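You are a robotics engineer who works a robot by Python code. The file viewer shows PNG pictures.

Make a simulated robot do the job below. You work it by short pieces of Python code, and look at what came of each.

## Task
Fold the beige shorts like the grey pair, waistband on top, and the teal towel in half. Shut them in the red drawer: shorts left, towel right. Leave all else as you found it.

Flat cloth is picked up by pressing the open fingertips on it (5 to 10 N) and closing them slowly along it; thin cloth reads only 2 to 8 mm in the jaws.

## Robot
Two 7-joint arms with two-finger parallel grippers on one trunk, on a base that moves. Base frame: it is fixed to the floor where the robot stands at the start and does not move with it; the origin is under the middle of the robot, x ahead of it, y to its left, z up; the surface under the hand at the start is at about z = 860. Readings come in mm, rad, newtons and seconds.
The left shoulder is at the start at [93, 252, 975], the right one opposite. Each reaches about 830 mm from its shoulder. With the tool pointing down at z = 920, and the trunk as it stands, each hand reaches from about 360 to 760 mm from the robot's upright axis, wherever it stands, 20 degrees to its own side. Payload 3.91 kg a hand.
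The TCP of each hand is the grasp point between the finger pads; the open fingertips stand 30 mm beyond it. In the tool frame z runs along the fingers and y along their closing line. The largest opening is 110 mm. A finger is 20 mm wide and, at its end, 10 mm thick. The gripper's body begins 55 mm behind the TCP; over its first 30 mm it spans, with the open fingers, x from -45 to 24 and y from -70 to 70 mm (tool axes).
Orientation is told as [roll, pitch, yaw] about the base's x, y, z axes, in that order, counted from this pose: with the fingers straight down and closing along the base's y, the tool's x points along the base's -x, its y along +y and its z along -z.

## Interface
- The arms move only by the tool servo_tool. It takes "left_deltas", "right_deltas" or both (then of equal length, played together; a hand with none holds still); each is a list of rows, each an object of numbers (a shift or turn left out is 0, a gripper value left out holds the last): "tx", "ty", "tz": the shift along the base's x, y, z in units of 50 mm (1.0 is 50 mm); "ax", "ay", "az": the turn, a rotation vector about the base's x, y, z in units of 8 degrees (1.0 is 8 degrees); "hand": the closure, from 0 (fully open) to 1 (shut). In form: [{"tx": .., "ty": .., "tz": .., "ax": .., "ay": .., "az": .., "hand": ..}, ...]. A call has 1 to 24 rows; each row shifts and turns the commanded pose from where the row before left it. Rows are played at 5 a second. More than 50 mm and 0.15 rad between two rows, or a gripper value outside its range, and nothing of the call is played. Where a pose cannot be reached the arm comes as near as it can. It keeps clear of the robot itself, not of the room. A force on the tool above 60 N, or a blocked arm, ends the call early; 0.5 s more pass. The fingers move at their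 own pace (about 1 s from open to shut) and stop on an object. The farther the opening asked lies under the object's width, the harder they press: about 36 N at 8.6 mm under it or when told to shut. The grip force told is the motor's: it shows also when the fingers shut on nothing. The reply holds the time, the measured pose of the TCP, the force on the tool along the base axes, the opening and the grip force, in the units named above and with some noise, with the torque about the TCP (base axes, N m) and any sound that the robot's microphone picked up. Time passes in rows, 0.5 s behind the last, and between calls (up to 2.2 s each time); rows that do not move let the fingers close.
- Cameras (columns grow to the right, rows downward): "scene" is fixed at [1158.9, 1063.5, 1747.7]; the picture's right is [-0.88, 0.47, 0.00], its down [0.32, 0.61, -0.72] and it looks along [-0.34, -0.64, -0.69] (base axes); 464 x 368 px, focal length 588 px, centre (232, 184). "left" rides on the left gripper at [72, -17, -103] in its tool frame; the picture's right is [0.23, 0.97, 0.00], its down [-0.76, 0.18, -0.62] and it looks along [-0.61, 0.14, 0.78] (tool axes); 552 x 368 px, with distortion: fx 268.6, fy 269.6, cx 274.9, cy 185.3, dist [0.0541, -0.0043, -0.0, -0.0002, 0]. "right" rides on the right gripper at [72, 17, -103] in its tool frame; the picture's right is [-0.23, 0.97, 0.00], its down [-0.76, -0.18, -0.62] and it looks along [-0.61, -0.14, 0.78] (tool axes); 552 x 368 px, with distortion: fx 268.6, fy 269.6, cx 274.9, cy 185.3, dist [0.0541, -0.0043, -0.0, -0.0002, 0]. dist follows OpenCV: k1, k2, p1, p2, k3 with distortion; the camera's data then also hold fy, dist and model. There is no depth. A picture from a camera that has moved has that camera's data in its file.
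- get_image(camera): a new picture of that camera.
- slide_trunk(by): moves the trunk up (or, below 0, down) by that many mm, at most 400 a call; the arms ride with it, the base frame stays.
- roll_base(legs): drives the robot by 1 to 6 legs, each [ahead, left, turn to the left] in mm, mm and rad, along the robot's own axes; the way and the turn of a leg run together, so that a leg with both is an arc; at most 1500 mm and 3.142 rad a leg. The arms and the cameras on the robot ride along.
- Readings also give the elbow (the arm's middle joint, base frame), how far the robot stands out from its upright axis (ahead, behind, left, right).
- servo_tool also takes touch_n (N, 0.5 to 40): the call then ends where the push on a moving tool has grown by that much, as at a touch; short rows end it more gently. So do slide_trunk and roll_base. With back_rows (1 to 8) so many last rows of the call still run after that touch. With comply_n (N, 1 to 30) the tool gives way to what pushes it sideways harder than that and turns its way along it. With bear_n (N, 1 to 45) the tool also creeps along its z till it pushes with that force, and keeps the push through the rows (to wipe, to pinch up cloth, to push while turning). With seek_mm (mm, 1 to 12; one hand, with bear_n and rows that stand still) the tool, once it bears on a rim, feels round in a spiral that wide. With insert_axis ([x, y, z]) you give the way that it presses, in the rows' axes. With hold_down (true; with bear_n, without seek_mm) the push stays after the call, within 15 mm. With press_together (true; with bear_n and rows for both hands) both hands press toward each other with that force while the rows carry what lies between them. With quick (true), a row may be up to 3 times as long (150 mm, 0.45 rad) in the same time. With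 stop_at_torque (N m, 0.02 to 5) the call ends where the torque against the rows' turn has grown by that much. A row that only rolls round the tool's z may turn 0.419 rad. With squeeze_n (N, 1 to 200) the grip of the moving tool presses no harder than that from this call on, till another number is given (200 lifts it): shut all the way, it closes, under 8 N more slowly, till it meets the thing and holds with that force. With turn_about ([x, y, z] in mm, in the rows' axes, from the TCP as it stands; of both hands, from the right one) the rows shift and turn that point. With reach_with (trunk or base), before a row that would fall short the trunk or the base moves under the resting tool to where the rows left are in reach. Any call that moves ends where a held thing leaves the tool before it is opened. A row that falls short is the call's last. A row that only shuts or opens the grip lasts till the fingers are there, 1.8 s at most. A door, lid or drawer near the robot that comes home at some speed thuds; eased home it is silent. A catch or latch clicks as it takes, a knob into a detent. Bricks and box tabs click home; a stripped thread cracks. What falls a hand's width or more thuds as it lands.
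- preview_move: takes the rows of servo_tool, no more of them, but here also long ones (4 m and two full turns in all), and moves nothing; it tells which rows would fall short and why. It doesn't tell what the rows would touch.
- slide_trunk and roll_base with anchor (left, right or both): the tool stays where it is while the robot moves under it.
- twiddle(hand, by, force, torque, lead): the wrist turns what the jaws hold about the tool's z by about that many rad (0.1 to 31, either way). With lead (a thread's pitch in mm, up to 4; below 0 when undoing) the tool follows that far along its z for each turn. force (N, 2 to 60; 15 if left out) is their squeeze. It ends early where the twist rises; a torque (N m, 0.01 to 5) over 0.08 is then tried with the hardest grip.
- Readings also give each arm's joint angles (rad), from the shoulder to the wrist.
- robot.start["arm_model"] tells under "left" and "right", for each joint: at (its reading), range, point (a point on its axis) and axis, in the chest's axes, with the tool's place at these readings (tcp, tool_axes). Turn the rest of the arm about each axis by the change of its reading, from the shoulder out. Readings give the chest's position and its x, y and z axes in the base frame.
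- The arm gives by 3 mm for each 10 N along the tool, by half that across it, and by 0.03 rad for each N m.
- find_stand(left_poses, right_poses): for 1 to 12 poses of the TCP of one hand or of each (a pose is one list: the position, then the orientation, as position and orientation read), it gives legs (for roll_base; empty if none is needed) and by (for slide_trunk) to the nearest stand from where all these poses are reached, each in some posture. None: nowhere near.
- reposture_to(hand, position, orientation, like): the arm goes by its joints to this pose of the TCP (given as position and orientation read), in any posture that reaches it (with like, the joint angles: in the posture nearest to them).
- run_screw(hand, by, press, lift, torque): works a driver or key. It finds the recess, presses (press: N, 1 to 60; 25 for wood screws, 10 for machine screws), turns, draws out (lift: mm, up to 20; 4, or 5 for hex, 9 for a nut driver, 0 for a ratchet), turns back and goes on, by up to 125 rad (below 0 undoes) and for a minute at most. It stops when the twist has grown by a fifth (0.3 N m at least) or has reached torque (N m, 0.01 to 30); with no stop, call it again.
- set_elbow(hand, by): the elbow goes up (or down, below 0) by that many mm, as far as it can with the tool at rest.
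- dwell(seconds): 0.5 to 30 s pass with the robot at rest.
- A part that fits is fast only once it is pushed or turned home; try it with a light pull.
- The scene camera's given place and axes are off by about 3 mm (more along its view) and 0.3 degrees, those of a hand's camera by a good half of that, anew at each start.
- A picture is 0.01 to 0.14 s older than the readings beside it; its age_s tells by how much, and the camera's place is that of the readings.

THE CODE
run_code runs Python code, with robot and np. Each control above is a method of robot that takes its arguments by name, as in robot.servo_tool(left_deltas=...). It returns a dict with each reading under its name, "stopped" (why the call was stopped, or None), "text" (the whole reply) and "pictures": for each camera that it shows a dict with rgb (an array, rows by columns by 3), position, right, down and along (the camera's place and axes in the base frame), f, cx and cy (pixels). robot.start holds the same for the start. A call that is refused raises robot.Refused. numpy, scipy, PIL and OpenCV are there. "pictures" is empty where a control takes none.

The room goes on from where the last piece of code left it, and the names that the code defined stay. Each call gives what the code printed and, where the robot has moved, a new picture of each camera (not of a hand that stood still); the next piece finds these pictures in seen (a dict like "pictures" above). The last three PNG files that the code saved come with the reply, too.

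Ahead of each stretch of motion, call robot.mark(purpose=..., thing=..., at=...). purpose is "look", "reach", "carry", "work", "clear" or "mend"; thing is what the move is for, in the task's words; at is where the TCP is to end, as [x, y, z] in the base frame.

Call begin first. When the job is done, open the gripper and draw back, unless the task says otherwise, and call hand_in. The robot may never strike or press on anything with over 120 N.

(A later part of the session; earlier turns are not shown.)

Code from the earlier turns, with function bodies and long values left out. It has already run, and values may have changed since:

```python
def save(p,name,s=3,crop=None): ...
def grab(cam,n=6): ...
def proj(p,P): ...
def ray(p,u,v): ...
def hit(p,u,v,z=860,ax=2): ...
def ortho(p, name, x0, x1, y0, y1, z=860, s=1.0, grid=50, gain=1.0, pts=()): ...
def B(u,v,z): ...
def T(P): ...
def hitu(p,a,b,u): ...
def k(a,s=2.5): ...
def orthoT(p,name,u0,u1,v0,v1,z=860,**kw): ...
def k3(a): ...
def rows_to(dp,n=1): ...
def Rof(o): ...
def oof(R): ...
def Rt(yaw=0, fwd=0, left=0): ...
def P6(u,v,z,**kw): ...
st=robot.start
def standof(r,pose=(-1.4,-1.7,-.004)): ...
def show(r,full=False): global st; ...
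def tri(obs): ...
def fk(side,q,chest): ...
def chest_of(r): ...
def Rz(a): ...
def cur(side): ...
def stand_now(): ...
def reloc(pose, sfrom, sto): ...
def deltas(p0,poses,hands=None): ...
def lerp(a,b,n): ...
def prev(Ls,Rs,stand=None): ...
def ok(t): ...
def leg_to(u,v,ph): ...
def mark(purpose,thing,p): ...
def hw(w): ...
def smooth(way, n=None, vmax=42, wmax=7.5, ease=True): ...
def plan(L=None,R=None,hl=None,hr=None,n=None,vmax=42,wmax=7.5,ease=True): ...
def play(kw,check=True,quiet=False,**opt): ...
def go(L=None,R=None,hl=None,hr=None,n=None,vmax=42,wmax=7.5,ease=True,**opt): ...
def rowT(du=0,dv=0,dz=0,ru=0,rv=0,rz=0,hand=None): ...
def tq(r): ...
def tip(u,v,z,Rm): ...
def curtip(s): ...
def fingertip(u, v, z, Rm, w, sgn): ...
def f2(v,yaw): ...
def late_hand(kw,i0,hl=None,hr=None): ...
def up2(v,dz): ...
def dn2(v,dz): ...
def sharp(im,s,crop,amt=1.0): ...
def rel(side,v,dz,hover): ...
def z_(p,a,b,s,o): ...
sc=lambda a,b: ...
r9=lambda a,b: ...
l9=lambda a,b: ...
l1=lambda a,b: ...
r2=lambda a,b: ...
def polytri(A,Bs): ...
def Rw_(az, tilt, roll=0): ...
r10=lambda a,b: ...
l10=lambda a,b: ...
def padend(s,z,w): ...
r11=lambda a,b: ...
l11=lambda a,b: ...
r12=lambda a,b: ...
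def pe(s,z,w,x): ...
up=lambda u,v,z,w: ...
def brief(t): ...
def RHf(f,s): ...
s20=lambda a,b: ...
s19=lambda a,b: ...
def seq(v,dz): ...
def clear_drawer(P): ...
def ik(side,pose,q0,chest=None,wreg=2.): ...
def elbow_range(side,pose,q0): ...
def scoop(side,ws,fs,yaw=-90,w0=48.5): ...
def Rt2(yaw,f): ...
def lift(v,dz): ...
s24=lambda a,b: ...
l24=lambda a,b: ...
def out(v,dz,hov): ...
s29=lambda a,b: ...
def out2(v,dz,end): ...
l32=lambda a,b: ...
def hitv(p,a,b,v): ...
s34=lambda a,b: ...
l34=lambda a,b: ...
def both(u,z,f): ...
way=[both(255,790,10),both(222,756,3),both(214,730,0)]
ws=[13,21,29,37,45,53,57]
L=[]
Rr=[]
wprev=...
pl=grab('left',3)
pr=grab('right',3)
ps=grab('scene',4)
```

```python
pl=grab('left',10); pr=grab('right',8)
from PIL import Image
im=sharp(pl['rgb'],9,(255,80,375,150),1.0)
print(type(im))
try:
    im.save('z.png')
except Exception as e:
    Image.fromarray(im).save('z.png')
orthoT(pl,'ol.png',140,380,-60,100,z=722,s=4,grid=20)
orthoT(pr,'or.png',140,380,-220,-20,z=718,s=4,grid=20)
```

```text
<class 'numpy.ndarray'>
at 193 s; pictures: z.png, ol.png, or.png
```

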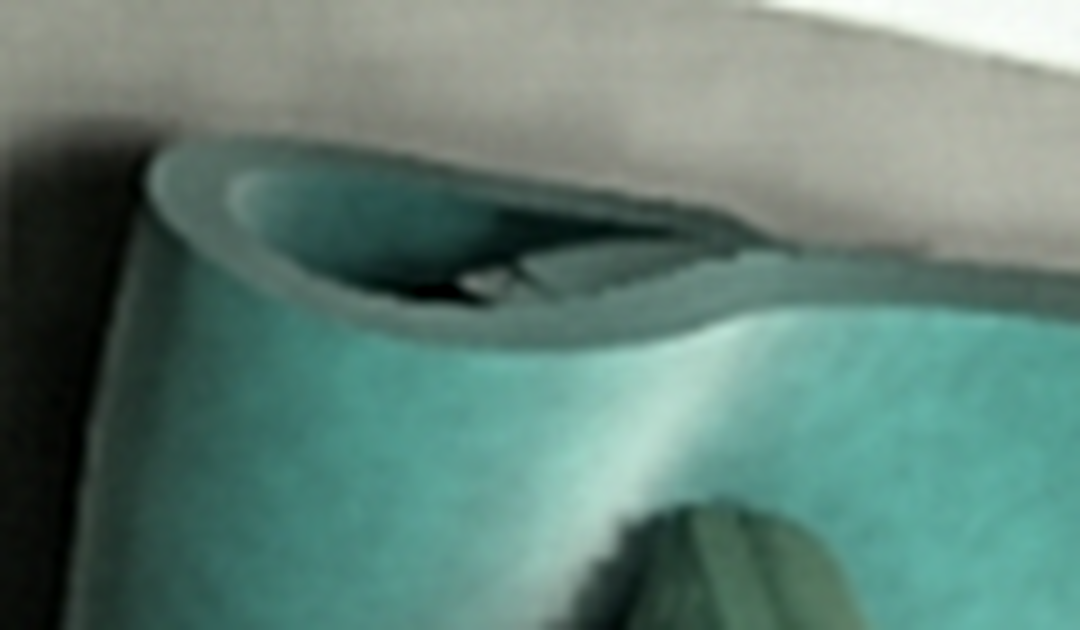

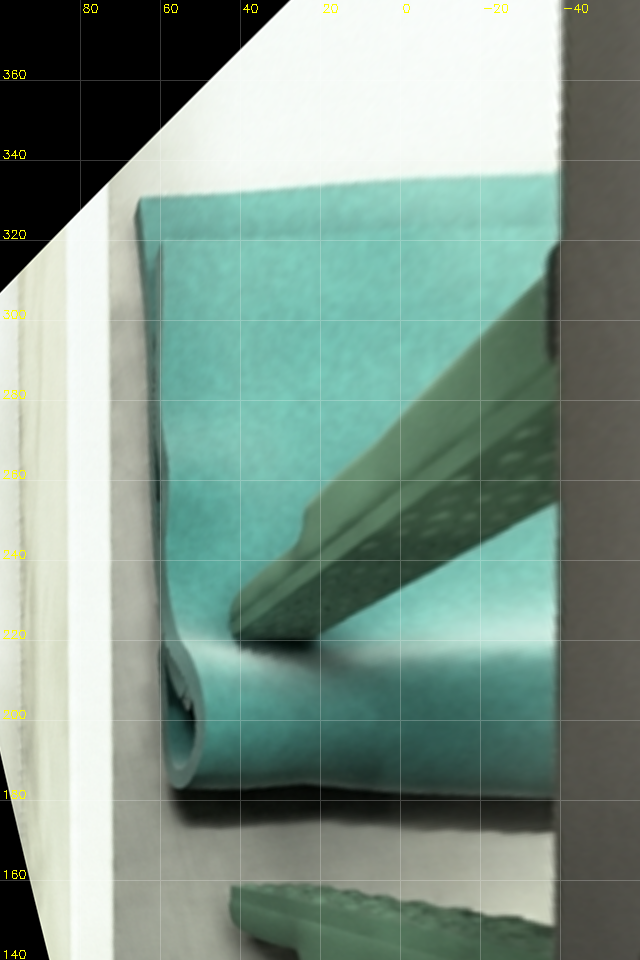

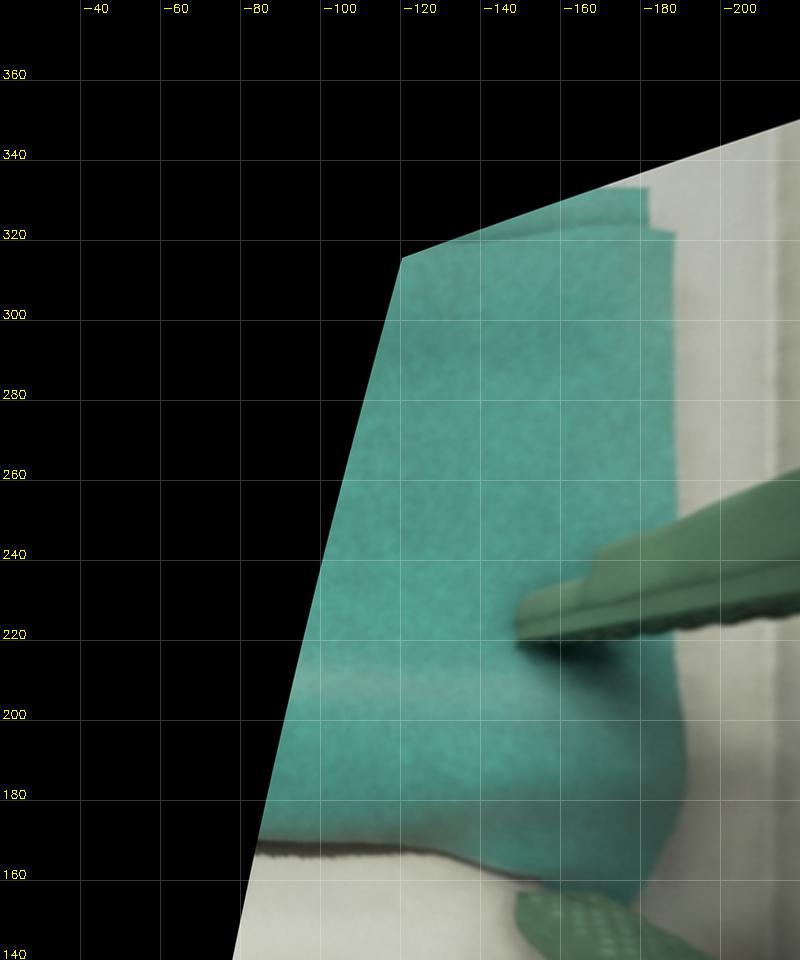

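```python
mark('mend','teal towel',(308,34,762))
w1=[both(191,745,0),both(200,760,0),both(240,764,0),both(290,752,0),both(307,738,0),both(308,732,0)]
kw=plan(L=[w[0] for w in w1],R=[w[1] for w in w1],hl=1,hr=1,vmax=24)
n=len(kw['left_deltas']); print(n)
for key in ('left_deltas','right_deltas'):
    for i,row in enumerate(kw[key]):
        row['hand']=float(np.interp(i,[0,2,n-3],[hw(57),hw(57),hw(4)]))
z=728
for row in kw['left_deltas']:
    z+=row['tz']*50; print(round(z,1),round(row['hand'],2),end=' | ')
r=play(kw)
print(curtip('left'),curtip('right'))
pl=grab('left',6); save(pl,'l.png',2)
pr=grab('right',3); save(pr,'r.png',2)
ps=grab('scene',4); save(ps,'s.png',5,crop=(240,10,410,140))
```

```text
9
737.9 0.48 | 757.0 0.48 | 762.3 0.48 | 763.9 0.6 | 763.1 0.72 | 758.8 0.84 | 752.3 0.96 | 740.8 0.96 | 732.0 0.96 | t 195.0 base [-191.3  -46.1] -0.3 chest z 1150.7
  left [308.5  33.6 762.2] zdir [-0.01, -0.0, -1.0] ydir [1.0, -0.0, -0.0] F [0.  0.  0.2] w 3.1 g 0.1 q [1.656, 0.374, -1.618, 1.501, 1.237, -1.368, -0.398]
  right [ 310.4 -152.9  757.5] zdir [-0.0, -0.0, -1.0] ydir [1.0, 0.0, -0.0] F [0.1 0.9 0.2] w 3.1 g 0.1 q [1.628, 0.431, -1.588, 1.518, -1.929, 1.374, -0.452]
  > left joints allow a turn about the tool's z of: [2.618, -4.189]
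  > right joints allow a turn about the tool's z of: [4.014, -2.618]
[308.3  33.5 732.2] [ 310.2 -152.9  727.5]
at 195 s; pictures: scene, right, left, l.png, r.png, s.png
```

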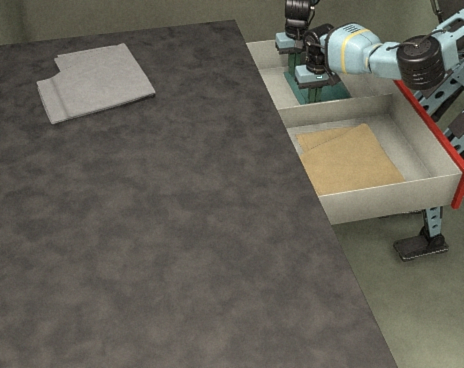

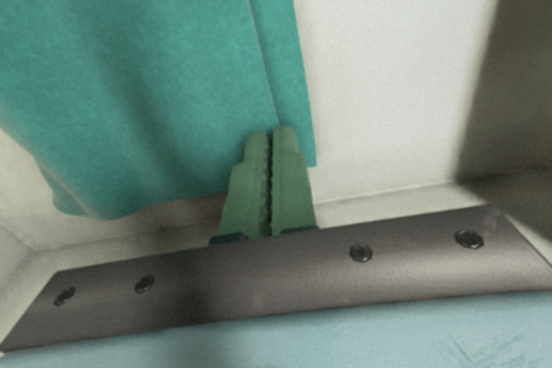

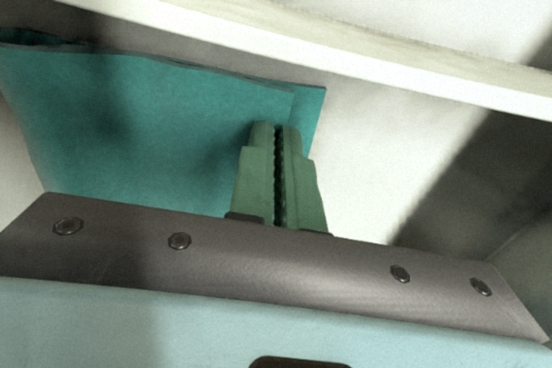

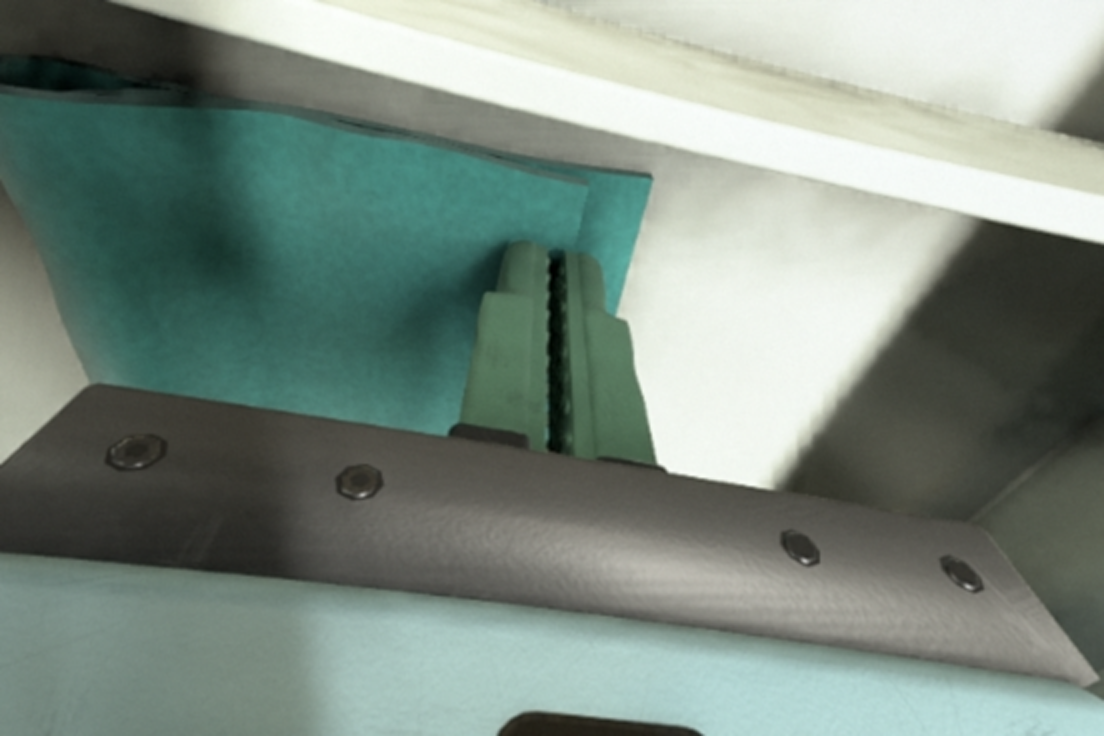

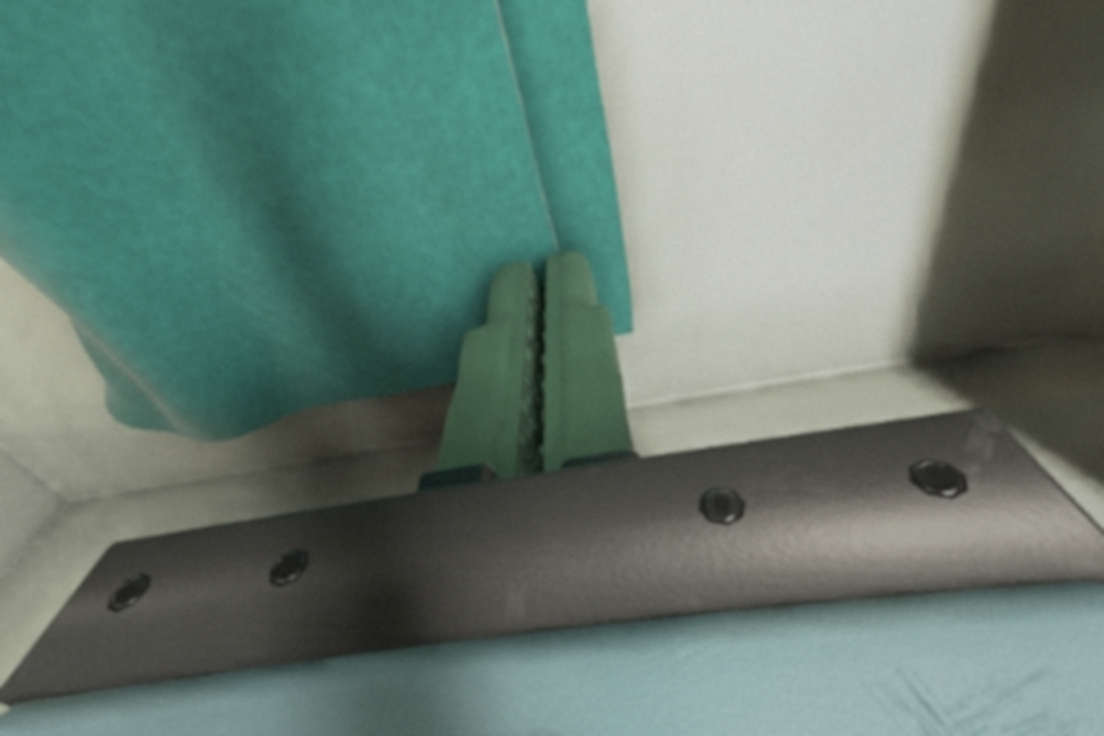

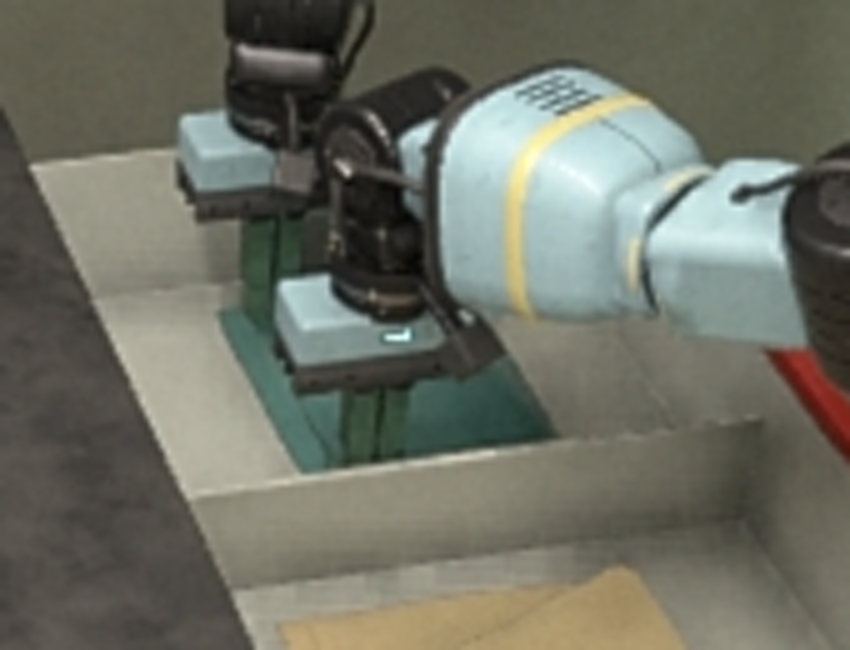

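```python
mark('mend','teal towel',(343,34,755))
rows=[rowT(du=-1,dz=-2,hand=hw(4)),rowT(dz=-1),rowT(),rowT()]+[rowT(du=d) for d in (3,5,6,6,6,6,4)]
r=play(dict(left_deltas=rows,right_deltas=[dict(x) for x in rows]),bear_n=3)
print(curtip('left'),curtip('right'))
pl=grab('left',6); save(pl,'l.png',2)
pr=grab('right',3); save(pr,'r.png',2)
ps=grab('scene',4); save(ps,'s.png',5,crop=(240,10,410,140))
```

```text
t 197.6 base [-191.2  -46.1] -0.3 chest z 1150.8
  left [342.6  34.  754.7] zdir [-0.0, -0.0, -1.0] ydir [1.0, 0.0, -0.0] F [-0.7  0.4  2.7] w 3.1 g 0.3 q [1.651, 0.314, -1.597, 1.323, 1.258, -1.349, -0.517]
  right [ 344.7 -152.5  749. ] zdir [-0.0, -0.0, -1.0] ydir [1.0, 0.0, -0.0] F [-0.3  1.1  2.5] w 3.1 g 0.2 q [1.63, 0.363, -1.574, 1.335, -1.902, 1.347, -0.567]
  > left joints allow a turn about the tool's z of: [2.443, -4.189]
  > right joints allow a turn about the tool's z of: [4.014, -2.443]
[342.4  33.9 724.7] [ 344.6 -152.5  719. ]
at 198 s; pictures: scene, right, left, l.png, r.png, s.png
```

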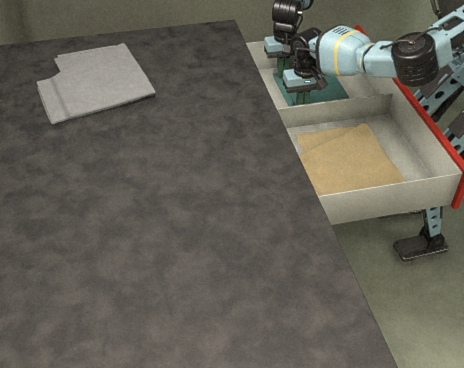

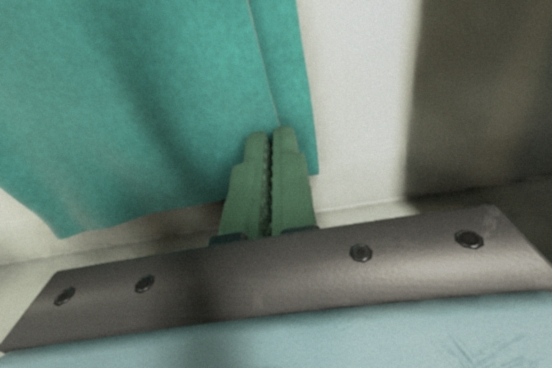

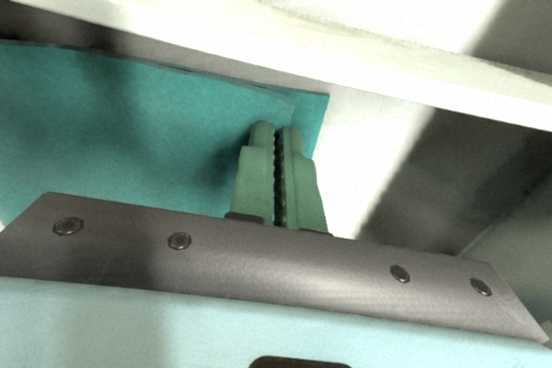

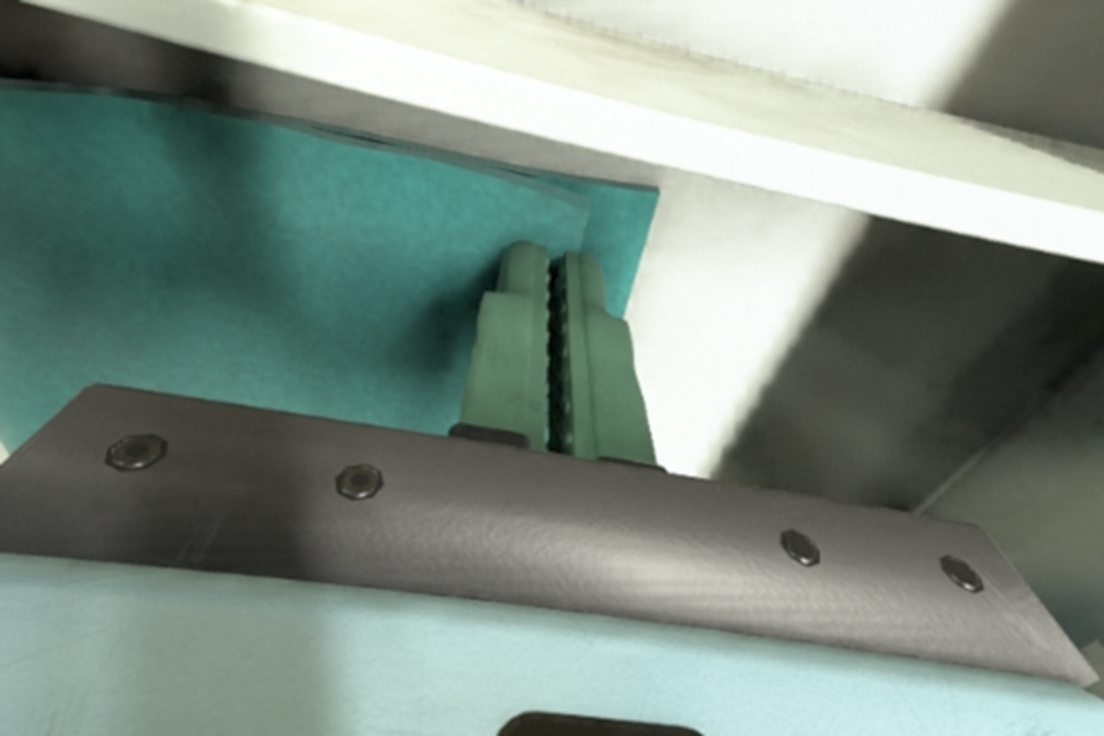

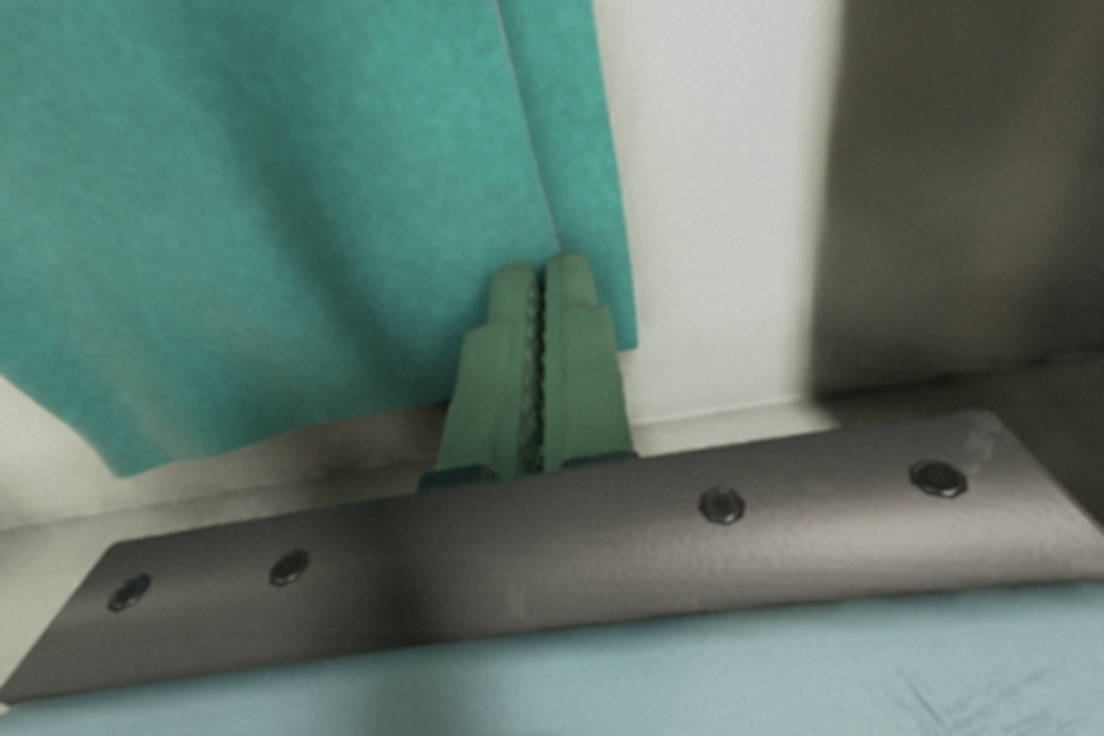

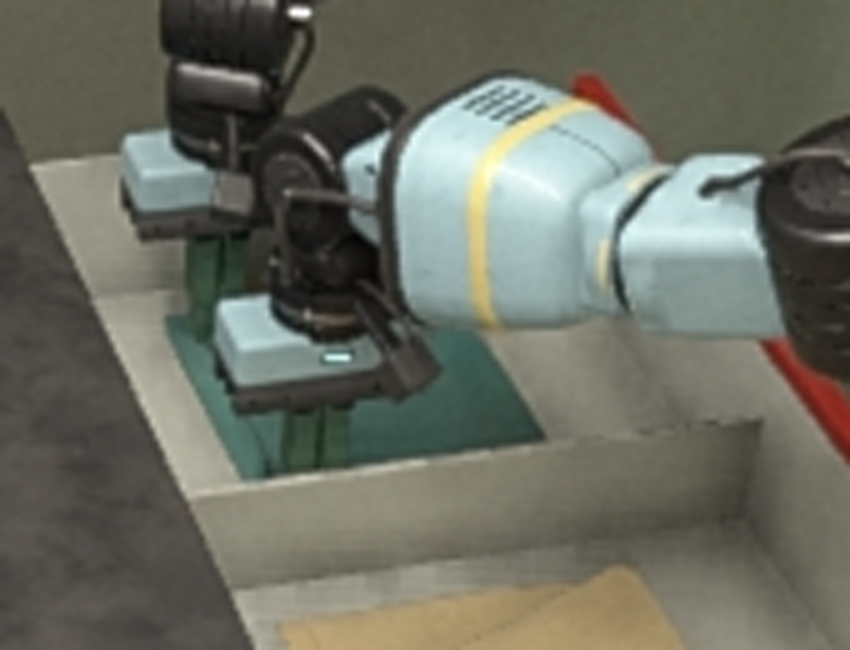

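```python
ps0=ps
mark('mend','teal towel',(371,34,755))
rows=[rowT(du=d,hand=hw(4)) for d in (3,5,6,6,5,3)]
r=play(dict(left_deltas=rows,right_deltas=[dict(x) for x in rows]),bear_n=3)
print(curtip('left'),curtip('right'))
ps=grab('scene',6); save(ps,'s.png',5,crop=(240,10,410,140))
orthoT(ps,'os.png',100,460,-220,100,z=722,s=2.5,grid=20)
```

```text
t 199.2 base [-191.2  -46.1] -0.4 chest z 1150.8
  left [370.4  33.7 754.6] zdir [-0.0, -0.01, -1.0] ydir [1.0, 0.0, -0.0] F [-0.6  0.4  2.7] w 3.1 g 0.0 q [1.658, 0.257, -1.574, 1.169, 1.281, -1.344, -0.618]
  right [ 373.2 -152.8  748.7] zdir [-0.0, -0.0, -1.0] ydir [1.0, 0.0, -0.0] F [-0.5  0.8  3.4] w 3.1 g 0.0 q [1.642, 0.3, -1.56, 1.178, -1.874, 1.34, -0.667]
  > left joints allow a turn about the tool's z of: [2.269, -4.189]
  > right joints allow a turn about the tool's z of: [4.014, -2.269]
[370.3  33.5 724.6] [ 373.1 -152.8  718.7]
at 199 s; pictures: scene, right, left, s.png, os.png
```

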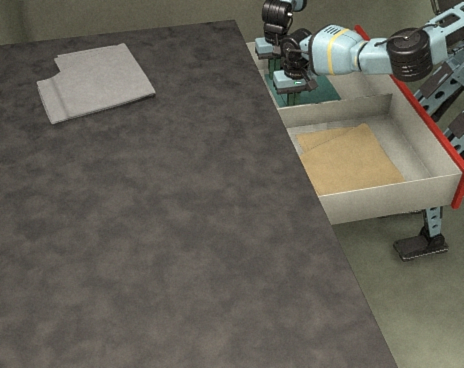

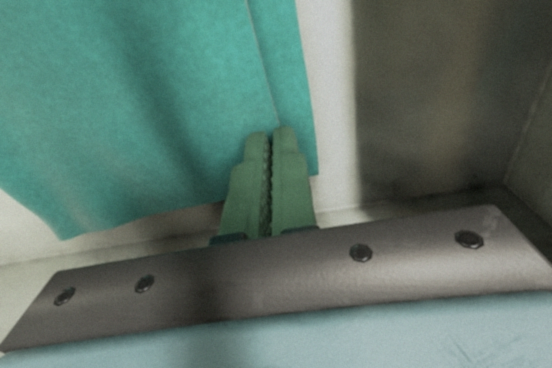

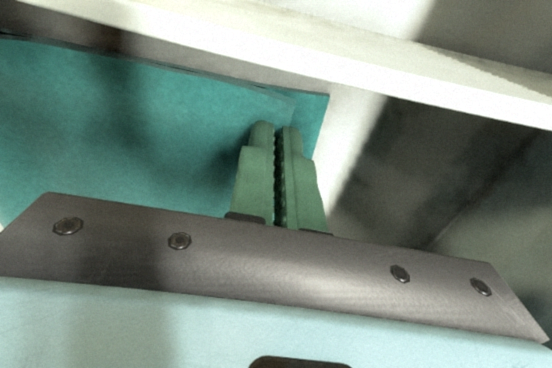

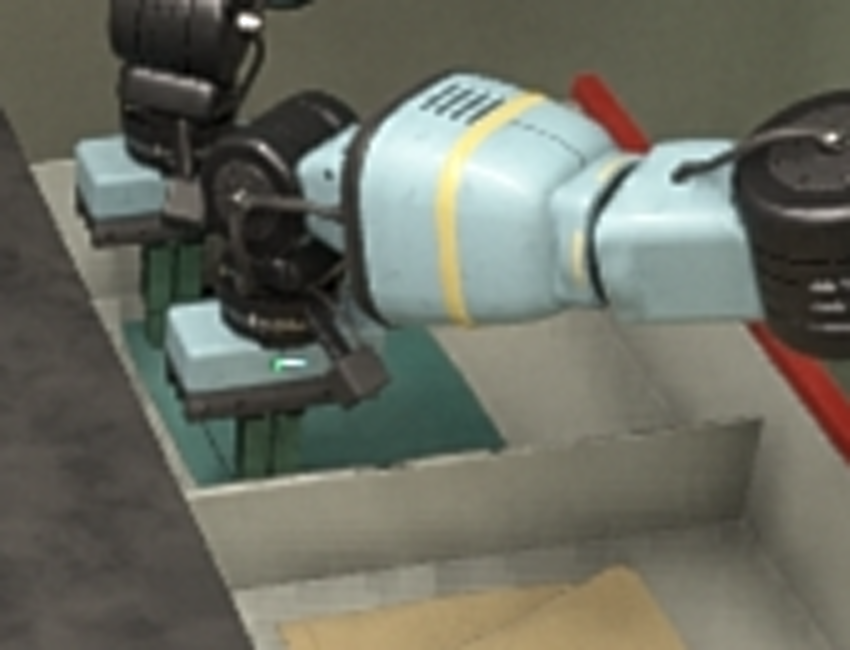

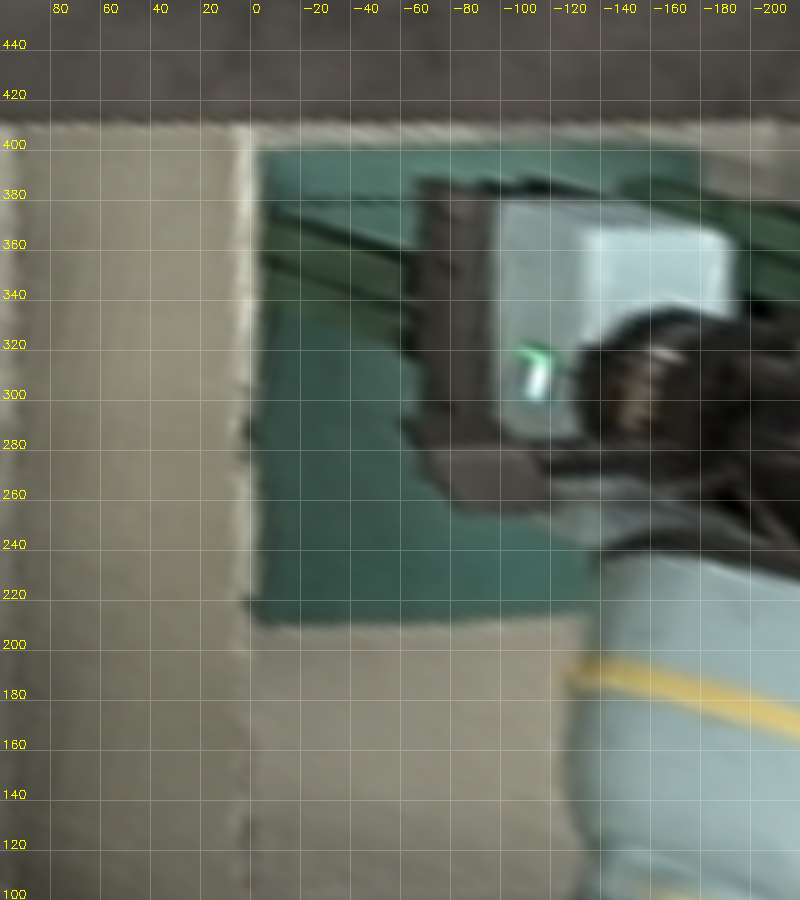

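```python
print(st['text'] if 'text' in st else list(st.keys()))
def pv(side,poses):
    rows=deltas(cur(side),poses)
    r=robot.preview_move(**{side+'_deltas':rows})
    return r['text']
for v,f in ((150,0),(150,10),(190,10),(190,15),(230,15)):
    P=[tip(365,36,790,Rt(-90,0)),tip(280,60,865,Rt(-90,5)),tip(120,v-20,870,Rt(-90,f)),tip(52,v,850,Rt(-90,f)),tip(52,v,797,Rt(-90,f)),tip(200,v,797,Rt(-90,20)),tip(350,v,797,Rt(-90,30)),tip(463,v,797,Rt(-90,33))]
    print(v,f,pv('left',P)[:600]);print()
```

```text
clock: 199.2
left_position: [366.4, -64.0, 754.6]
left_orientation: [-0.005, -0.005, -1.834]
left_ft_force: [-0.5, 0.6, 2.7]
left_wrist_torque: [-0.05, 0.06, 0.0]
left_width: 3.1
left_finger_force: 0.0
left_joint angles: [1.658, 0.257, -1.574, 1.169, 1.281, -1.344, -0.618]
left_elbow: [239.0, 206.0, 1022.0]
right_position: [320.5, -244.7, 748.7]
right_orientation: [-0.004, -0.002, -1.833]
right_ft_force: [-0.3, 0.9, 3.4]
right_wrist_torque: [-0.13, 0.12, -0.01]
right_width: 3.1
right_finger_force: 0.0
right_joint angles: [1.642, 0.3, -1.56, 1.178, -1.874, 1.34, -0.667]
right_elbow: [67.2, -400.0, 1018.8]
left joints allow a turn about the tool's z of: [2.269, -4.189]
right joints allow a turn about the tool's z of: [4.014, -2.269]
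trunk travel left (down, up): [-405.0, 109.0]
robot x, y, heading: [-196.6, 5.3, -0.27]
stands out: [620.0, 290.0, 380.0, 390.0]
chest position: [-156.8, -3.6, 1150.8]
chest axes: [[0.8643, -0.2389, -0.4425], [0.2664, 0.9639, 0.0], [0.4266, -0.1179, 0.8967]]
150 0 left hand would fall short: row 4, 5, 6 (row 4: joint 4 at its end (1 is at the shoulder); short by 61.0 mm and 0.0 rad; another posture of the arm reaches the last pose; with reach_with the robot looks for a place from which the rows are in reach)

150 10 left hand would fall short: row 3, 4, 5, 6 (row 3: joint 4 at its end (1 is at the shoulder); short by 22.0 mm and 0.017 rad; another posture of the arm reaches the last pose; with reach_with the robot looks for a place from which the rows are in reach)

190 10 left hand would fall short: row 3, 4, 5, 6 (row 3: joint 4 at its end (1 is at the shoulder); short by 34.0 mm and 0.017 rad; another posture of the arm reaches the last pose; with reach_with the robot looks for a place from which the rows are in reach)

190 15 left hand would fall short: row 3, 4, 5, 6 (row 3: joint 4 at its end (1 is at the shoulder); short by 48.0 mm and 0.035 rad; another posture of the arm reaches the last pose; with reach_with the robot looks for a place from which the rows are in reach)

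230 15 left hand would fall short: row 3, 4, 5, 6 (row 3: joint 4 at its end (1 is at the shoulder); short by 60.0 mm and 0.052 rad; another posture of the arm reaches the last pose; with reach_with the robot looks for a place from which the rows are in reach)
at 199 s; pictures: scene
```

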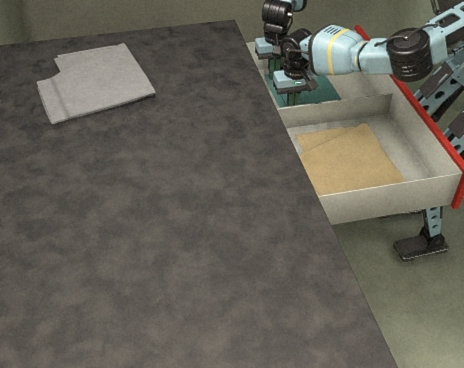

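```python
s0=stand_now()
def pv2(side,poses,stand):
    ps_=[reloc(p,stand,s0) for p in poses]
    return ps_
# check sense of reloc
p=tip(100,100,800,Rt(-90,0))
print(T(reloc(p,(s0[0]-100,s0[1],s0[2]),s0)[0]), T(reloc(p,s0,(s0[0]-100,s0[1],s0[2]))[0]))
```

```text
[167.  148.6 830. ] [-26.1  96.5 830. ]
at 199 s; pictures: none, as the robot has not moved
```

```python
for d in (80,120,160):
  for v,f in ((120,5),(120,12)):
    stand=(s0[0]-d,s0[1],s0[2])
    P=[tip(120,v-20,870,Rt(-90,f)),tip(52,v,850,Rt(-90,f)),tip(52,v,797,Rt(-90,f)),tip(200,v,797,Rt(-90,25)),tip(350,v,797,Rt(-90,38)),tip(420,v,797,Rt(-90,44)),tip(468,v,797,Rt(-90,48))]
    P=[tip(365,36,790,Rt(-90,0))]+[reloc(p,stand,s0) for p in P]
    print(d,v,f,pv('left',P)[:330]);print()
```

```text
80 120 5 every row is in reach

80 120 12 left hand would fall short: row 3 (row 3: joint 4 at its end (1 is at the shoulder); short by 12.0 mm and 0.0 rad; another posture of the arm reaches the last pose; with reach_with the robot looks for a place from which the rows are in reach)

120 120 5 every row is in reach

120 120 12 every row is in reach

160 120 5 every row is in reach

160 120 12 every row is in reach
at 199 s; pictures: scene
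```

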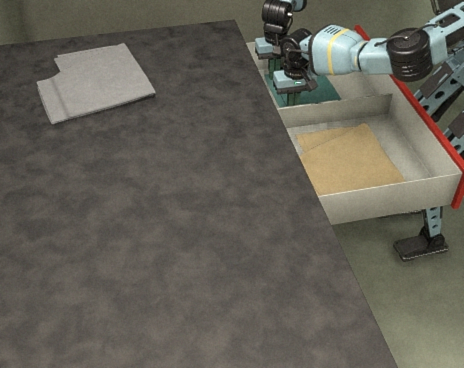

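```python
for v,f in ((60,0),(0,0),(-40,0),(-40,5),(60,-8)):
    P=[tip(365,36,790,Rt(-90,0)),tip(120,v,870,Rt(-90,f)),tip(52,v,850,Rt(-90,f)),tip(52,v,800,Rt(-90,f)),tip(200,v,797,Rt(-90,12)),tip(350,v,797,Rt(-90,28)),tip(468,v,797,Rt(-90,38))]
    print('L',v,f,pv('left',P)[:330]);print()
for v,f in ((60,0),(120,0),(0,0)):
    P=[tip(365,-153,790,Rt(-90,0)),tip(120,v-50,870,Rt(-90,f)),tip(52,v,850,Rt(-90,f)),tip(52,v,800,Rt(-90,f)),tip(200,v,797,Rt(-90,12)),tip(350,v,797,Rt(-90,28)),tip(468,v,797,Rt(-90,38))]
    print('R',v,f,pv('right',P)[:330]);print()
def po(p):
    from scipy.spatial.transform import Rotation as Ro
    return p
print(type(tip(52,0,800,Rt(-90,0))[1]))
```

```text
L 60 0 left hand would fall short: row 3 (row 3: joint 4 at its end (1 is at the shoulder); short by 13.0 mm and 0.0 rad; another posture of the arm reaches the last pose; with reach_with the robot looks for a place from which the rows are in reach)

L 0 0 every row is in reach

L -40 0 every row is in reach

L -40 5 every row is in reach

L 60 -8 every row is in reach

R 60 0 right hand would fall short: row 6, 7 (row 6: the arm would meet the other arm; short by 89.0 mm and 0.175 rad; the last pose is in reach with the trunk moved by -100.0 mm; with reach_with the robot looks for a place from which the rows are in reach)

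R 120 0 right hand would fall short: row 6, 7 (row 6: the arm would meet the other arm; short by 114.0 mm and 0.227 rad; no clear posture reaches the last pose from here; it does with the base 100.0 mm ahead and 0.0 to the left and the trunk moved by -150.0; with reach_with the robot looks for a place from which the rows are in reach)

R 0 0 right hand would fall short: row 6, 7 (row 6: the arm would meet the other arm; short by 67.0 mm and 0.122 rad; the last pose is in reach with the trunk moved by -100.0 mm; with reach_with the robot looks for a place from which the rows are in reach)

<class 'numpy.ndarray'>
at 199 s; pictures: scene
```

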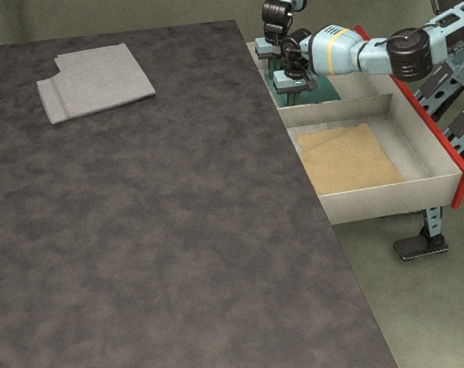

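```python
mark('clear','teal towel',(275,42,870))
Lw=[tip(369,34,750,Rt(-90,0)),tip(345,37,795,Rt(-90,0)),tip(275,42,840,Rt(-90,0))]
Rw=[tip(371,-153,748,Rt(-90,0)),tip(355,-155,830,Rt(-90,0)),tip(320,-190,900,Rt(-90,0))]
kw=plan(L=Lw,R=Rw,hl=hw(4),hr=hw(4),vmax=32)
n=len(kw['left_deltas'])
for i,row in enumerate(kw['right_deltas']):
    row['hand']=float(np.interp(i,[0,2,n-1],[hw(4),hw(4),0.2]))
r=play(kw)
print(curtip('left'),curtip('right'))
pl=grab('left',6); save(pl,'l.png',2)
orthoT(pl,'ol.png',160,440,-200,100,z=722,s=3,grid=20)
ps=grab('scene',6); save(ps,'s.png',4,crop=(240,10,464,230))
```

```text
t 201.4 base [-191.2  -46.1] -0.3 chest z 1150.7
  left [275.2  42.2 869.2] zdir [0.01, 0.0, -1.0] ydir [1.0, -0.0, 0.0] F [ 0.1  0.1 -0.2] w 3.1 g 0.1 q [1.782, 0.478, -1.513, 1.801, 1.337, -1.567, -0.248]
  right [ 320.1 -190.6  928.6] zdir [-0.0, 0.0, -1.0] ydir [1.0, 0.0, -0.0] F [0.8 0.9 0.2] w 88.1 g 0.1 q [1.868, 0.572, -1.422, 1.709, -1.695, 1.642, -0.456]
  > left joints allow a turn about the tool's z of: [2.793, -3.316]
  > right joints allow a turn about the tool's z of: [3.491, -2.443]
[275.4  42.2 839.2] [ 320.1 -190.4  898.6]
at 201 s; pictures: scene, right, left, l.png, ol.png, s.png
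```

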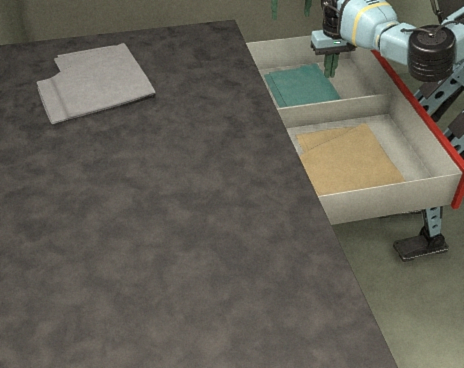

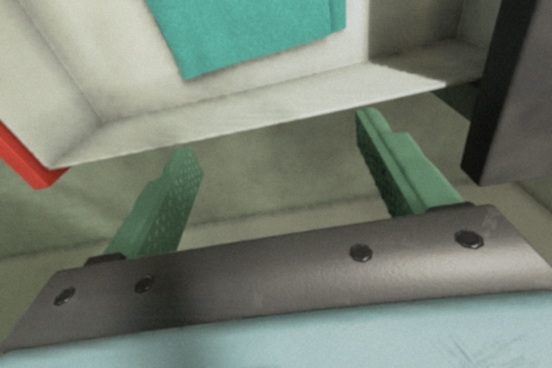

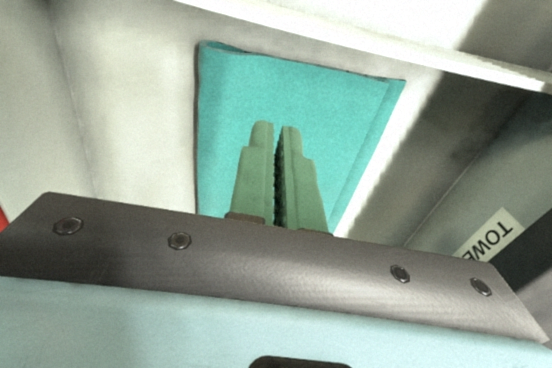

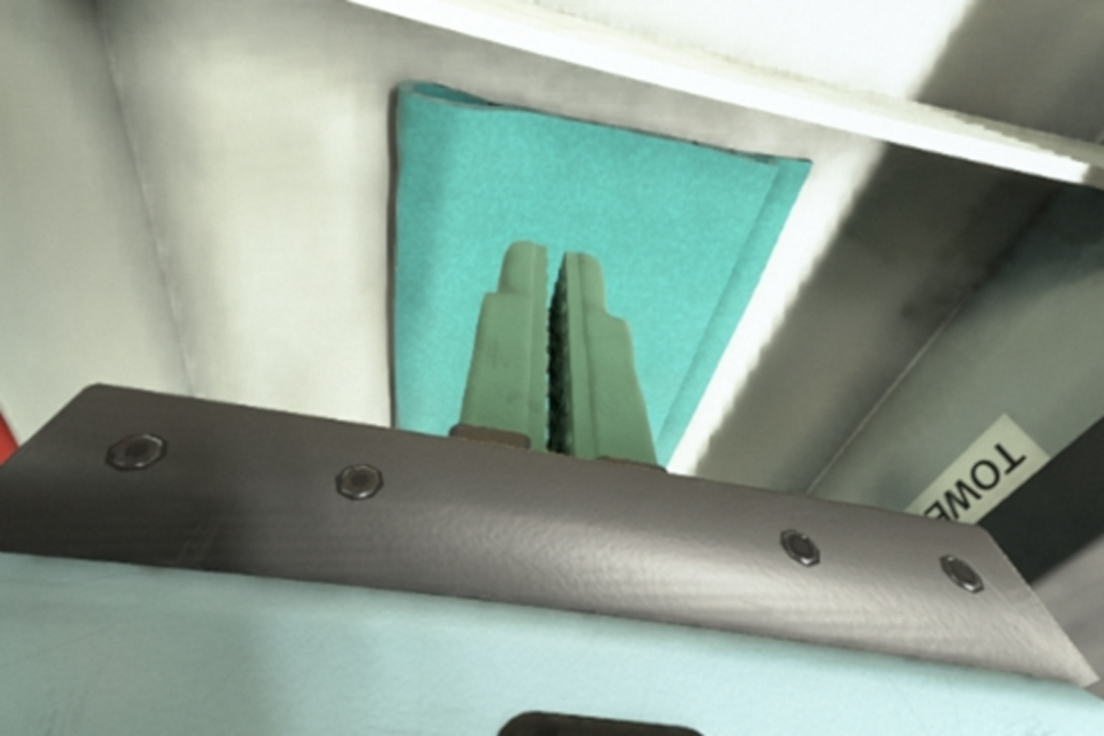

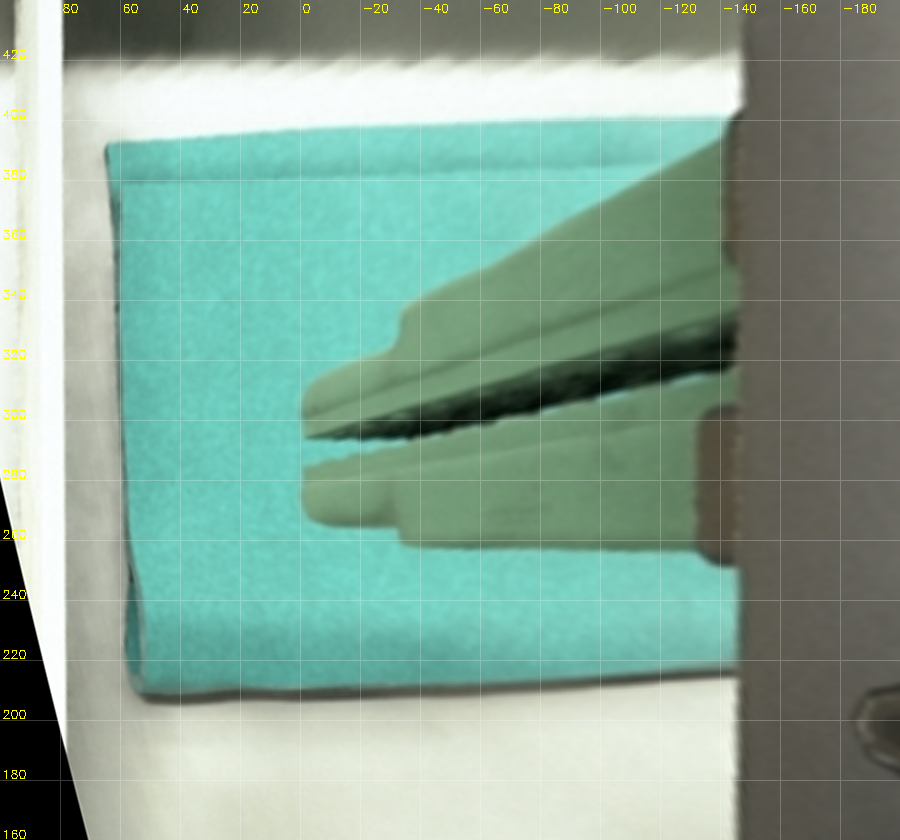

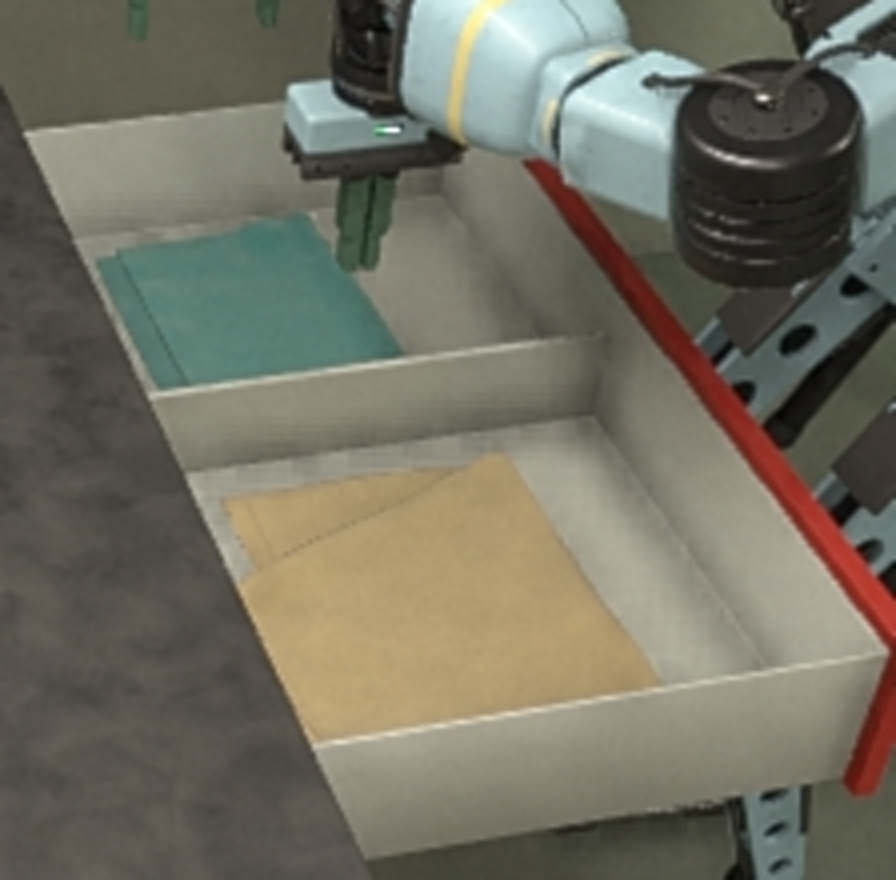

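```python
mark('reach','red drawer',(46,-15,832))
Lw=[tip(170,10,862,Rt(-90,0)),tip(75,-12,862,Rt(-90,0)),tip(47,-15,840,Rt(-90,0)),tip(46,-15,802,Rt(-90,0))]
Rw=[tip(300,-230,930,Rt(-90,0)),tip(270,-290,950,Rt(-90,0))]
kw=plan(L=Lw,R=Rw,hl=hw(4),hr=0,vmax=32)
print(len(kw['left_deltas']))
pr_=robot.preview_move(**kw); print(pr_['text'])
if 'every row is in reach' in pr_['text']:
    r=play(kw)
    print(curtip('left'),curtip('right'))
    pl=grab('left',4); save(pl,'l.png',2)
```

```text
11
every row is in reach
t 204.2 base [-191.2  -46.1] -0.3 chest z 1150.5
  left [ 46.  -15.1 831.3] zdir [-0.0, 0.01, -1.0] ydir [1.0, 0.01, -0.0] F [0.1 0.2 0.1] w 3.1 g 0.1 q [1.634, 0.269, -1.726, 2.327, 1.121, -1.653, 0.513]
  right [ 270.2 -289.3  980.3] zdir [0.0, -0.0, -1.0] ydir [1.0, 0.0, 0.0] F [0.8 0.6 0.1] w 110.2 g 0.0 q [1.913, 0.894, -1.335, 1.969, -1.583, 1.733, -0.511]
  > left joints allow a turn about the tool's z of: [3.84, -2.618]
  > right joints allow a turn about the tool's z of: [3.491, -2.443]
[ 46.  -14.9 801.3] [ 270.2 -289.4  950.3]
at 204 s; pictures: scene, right, left, l.png
```

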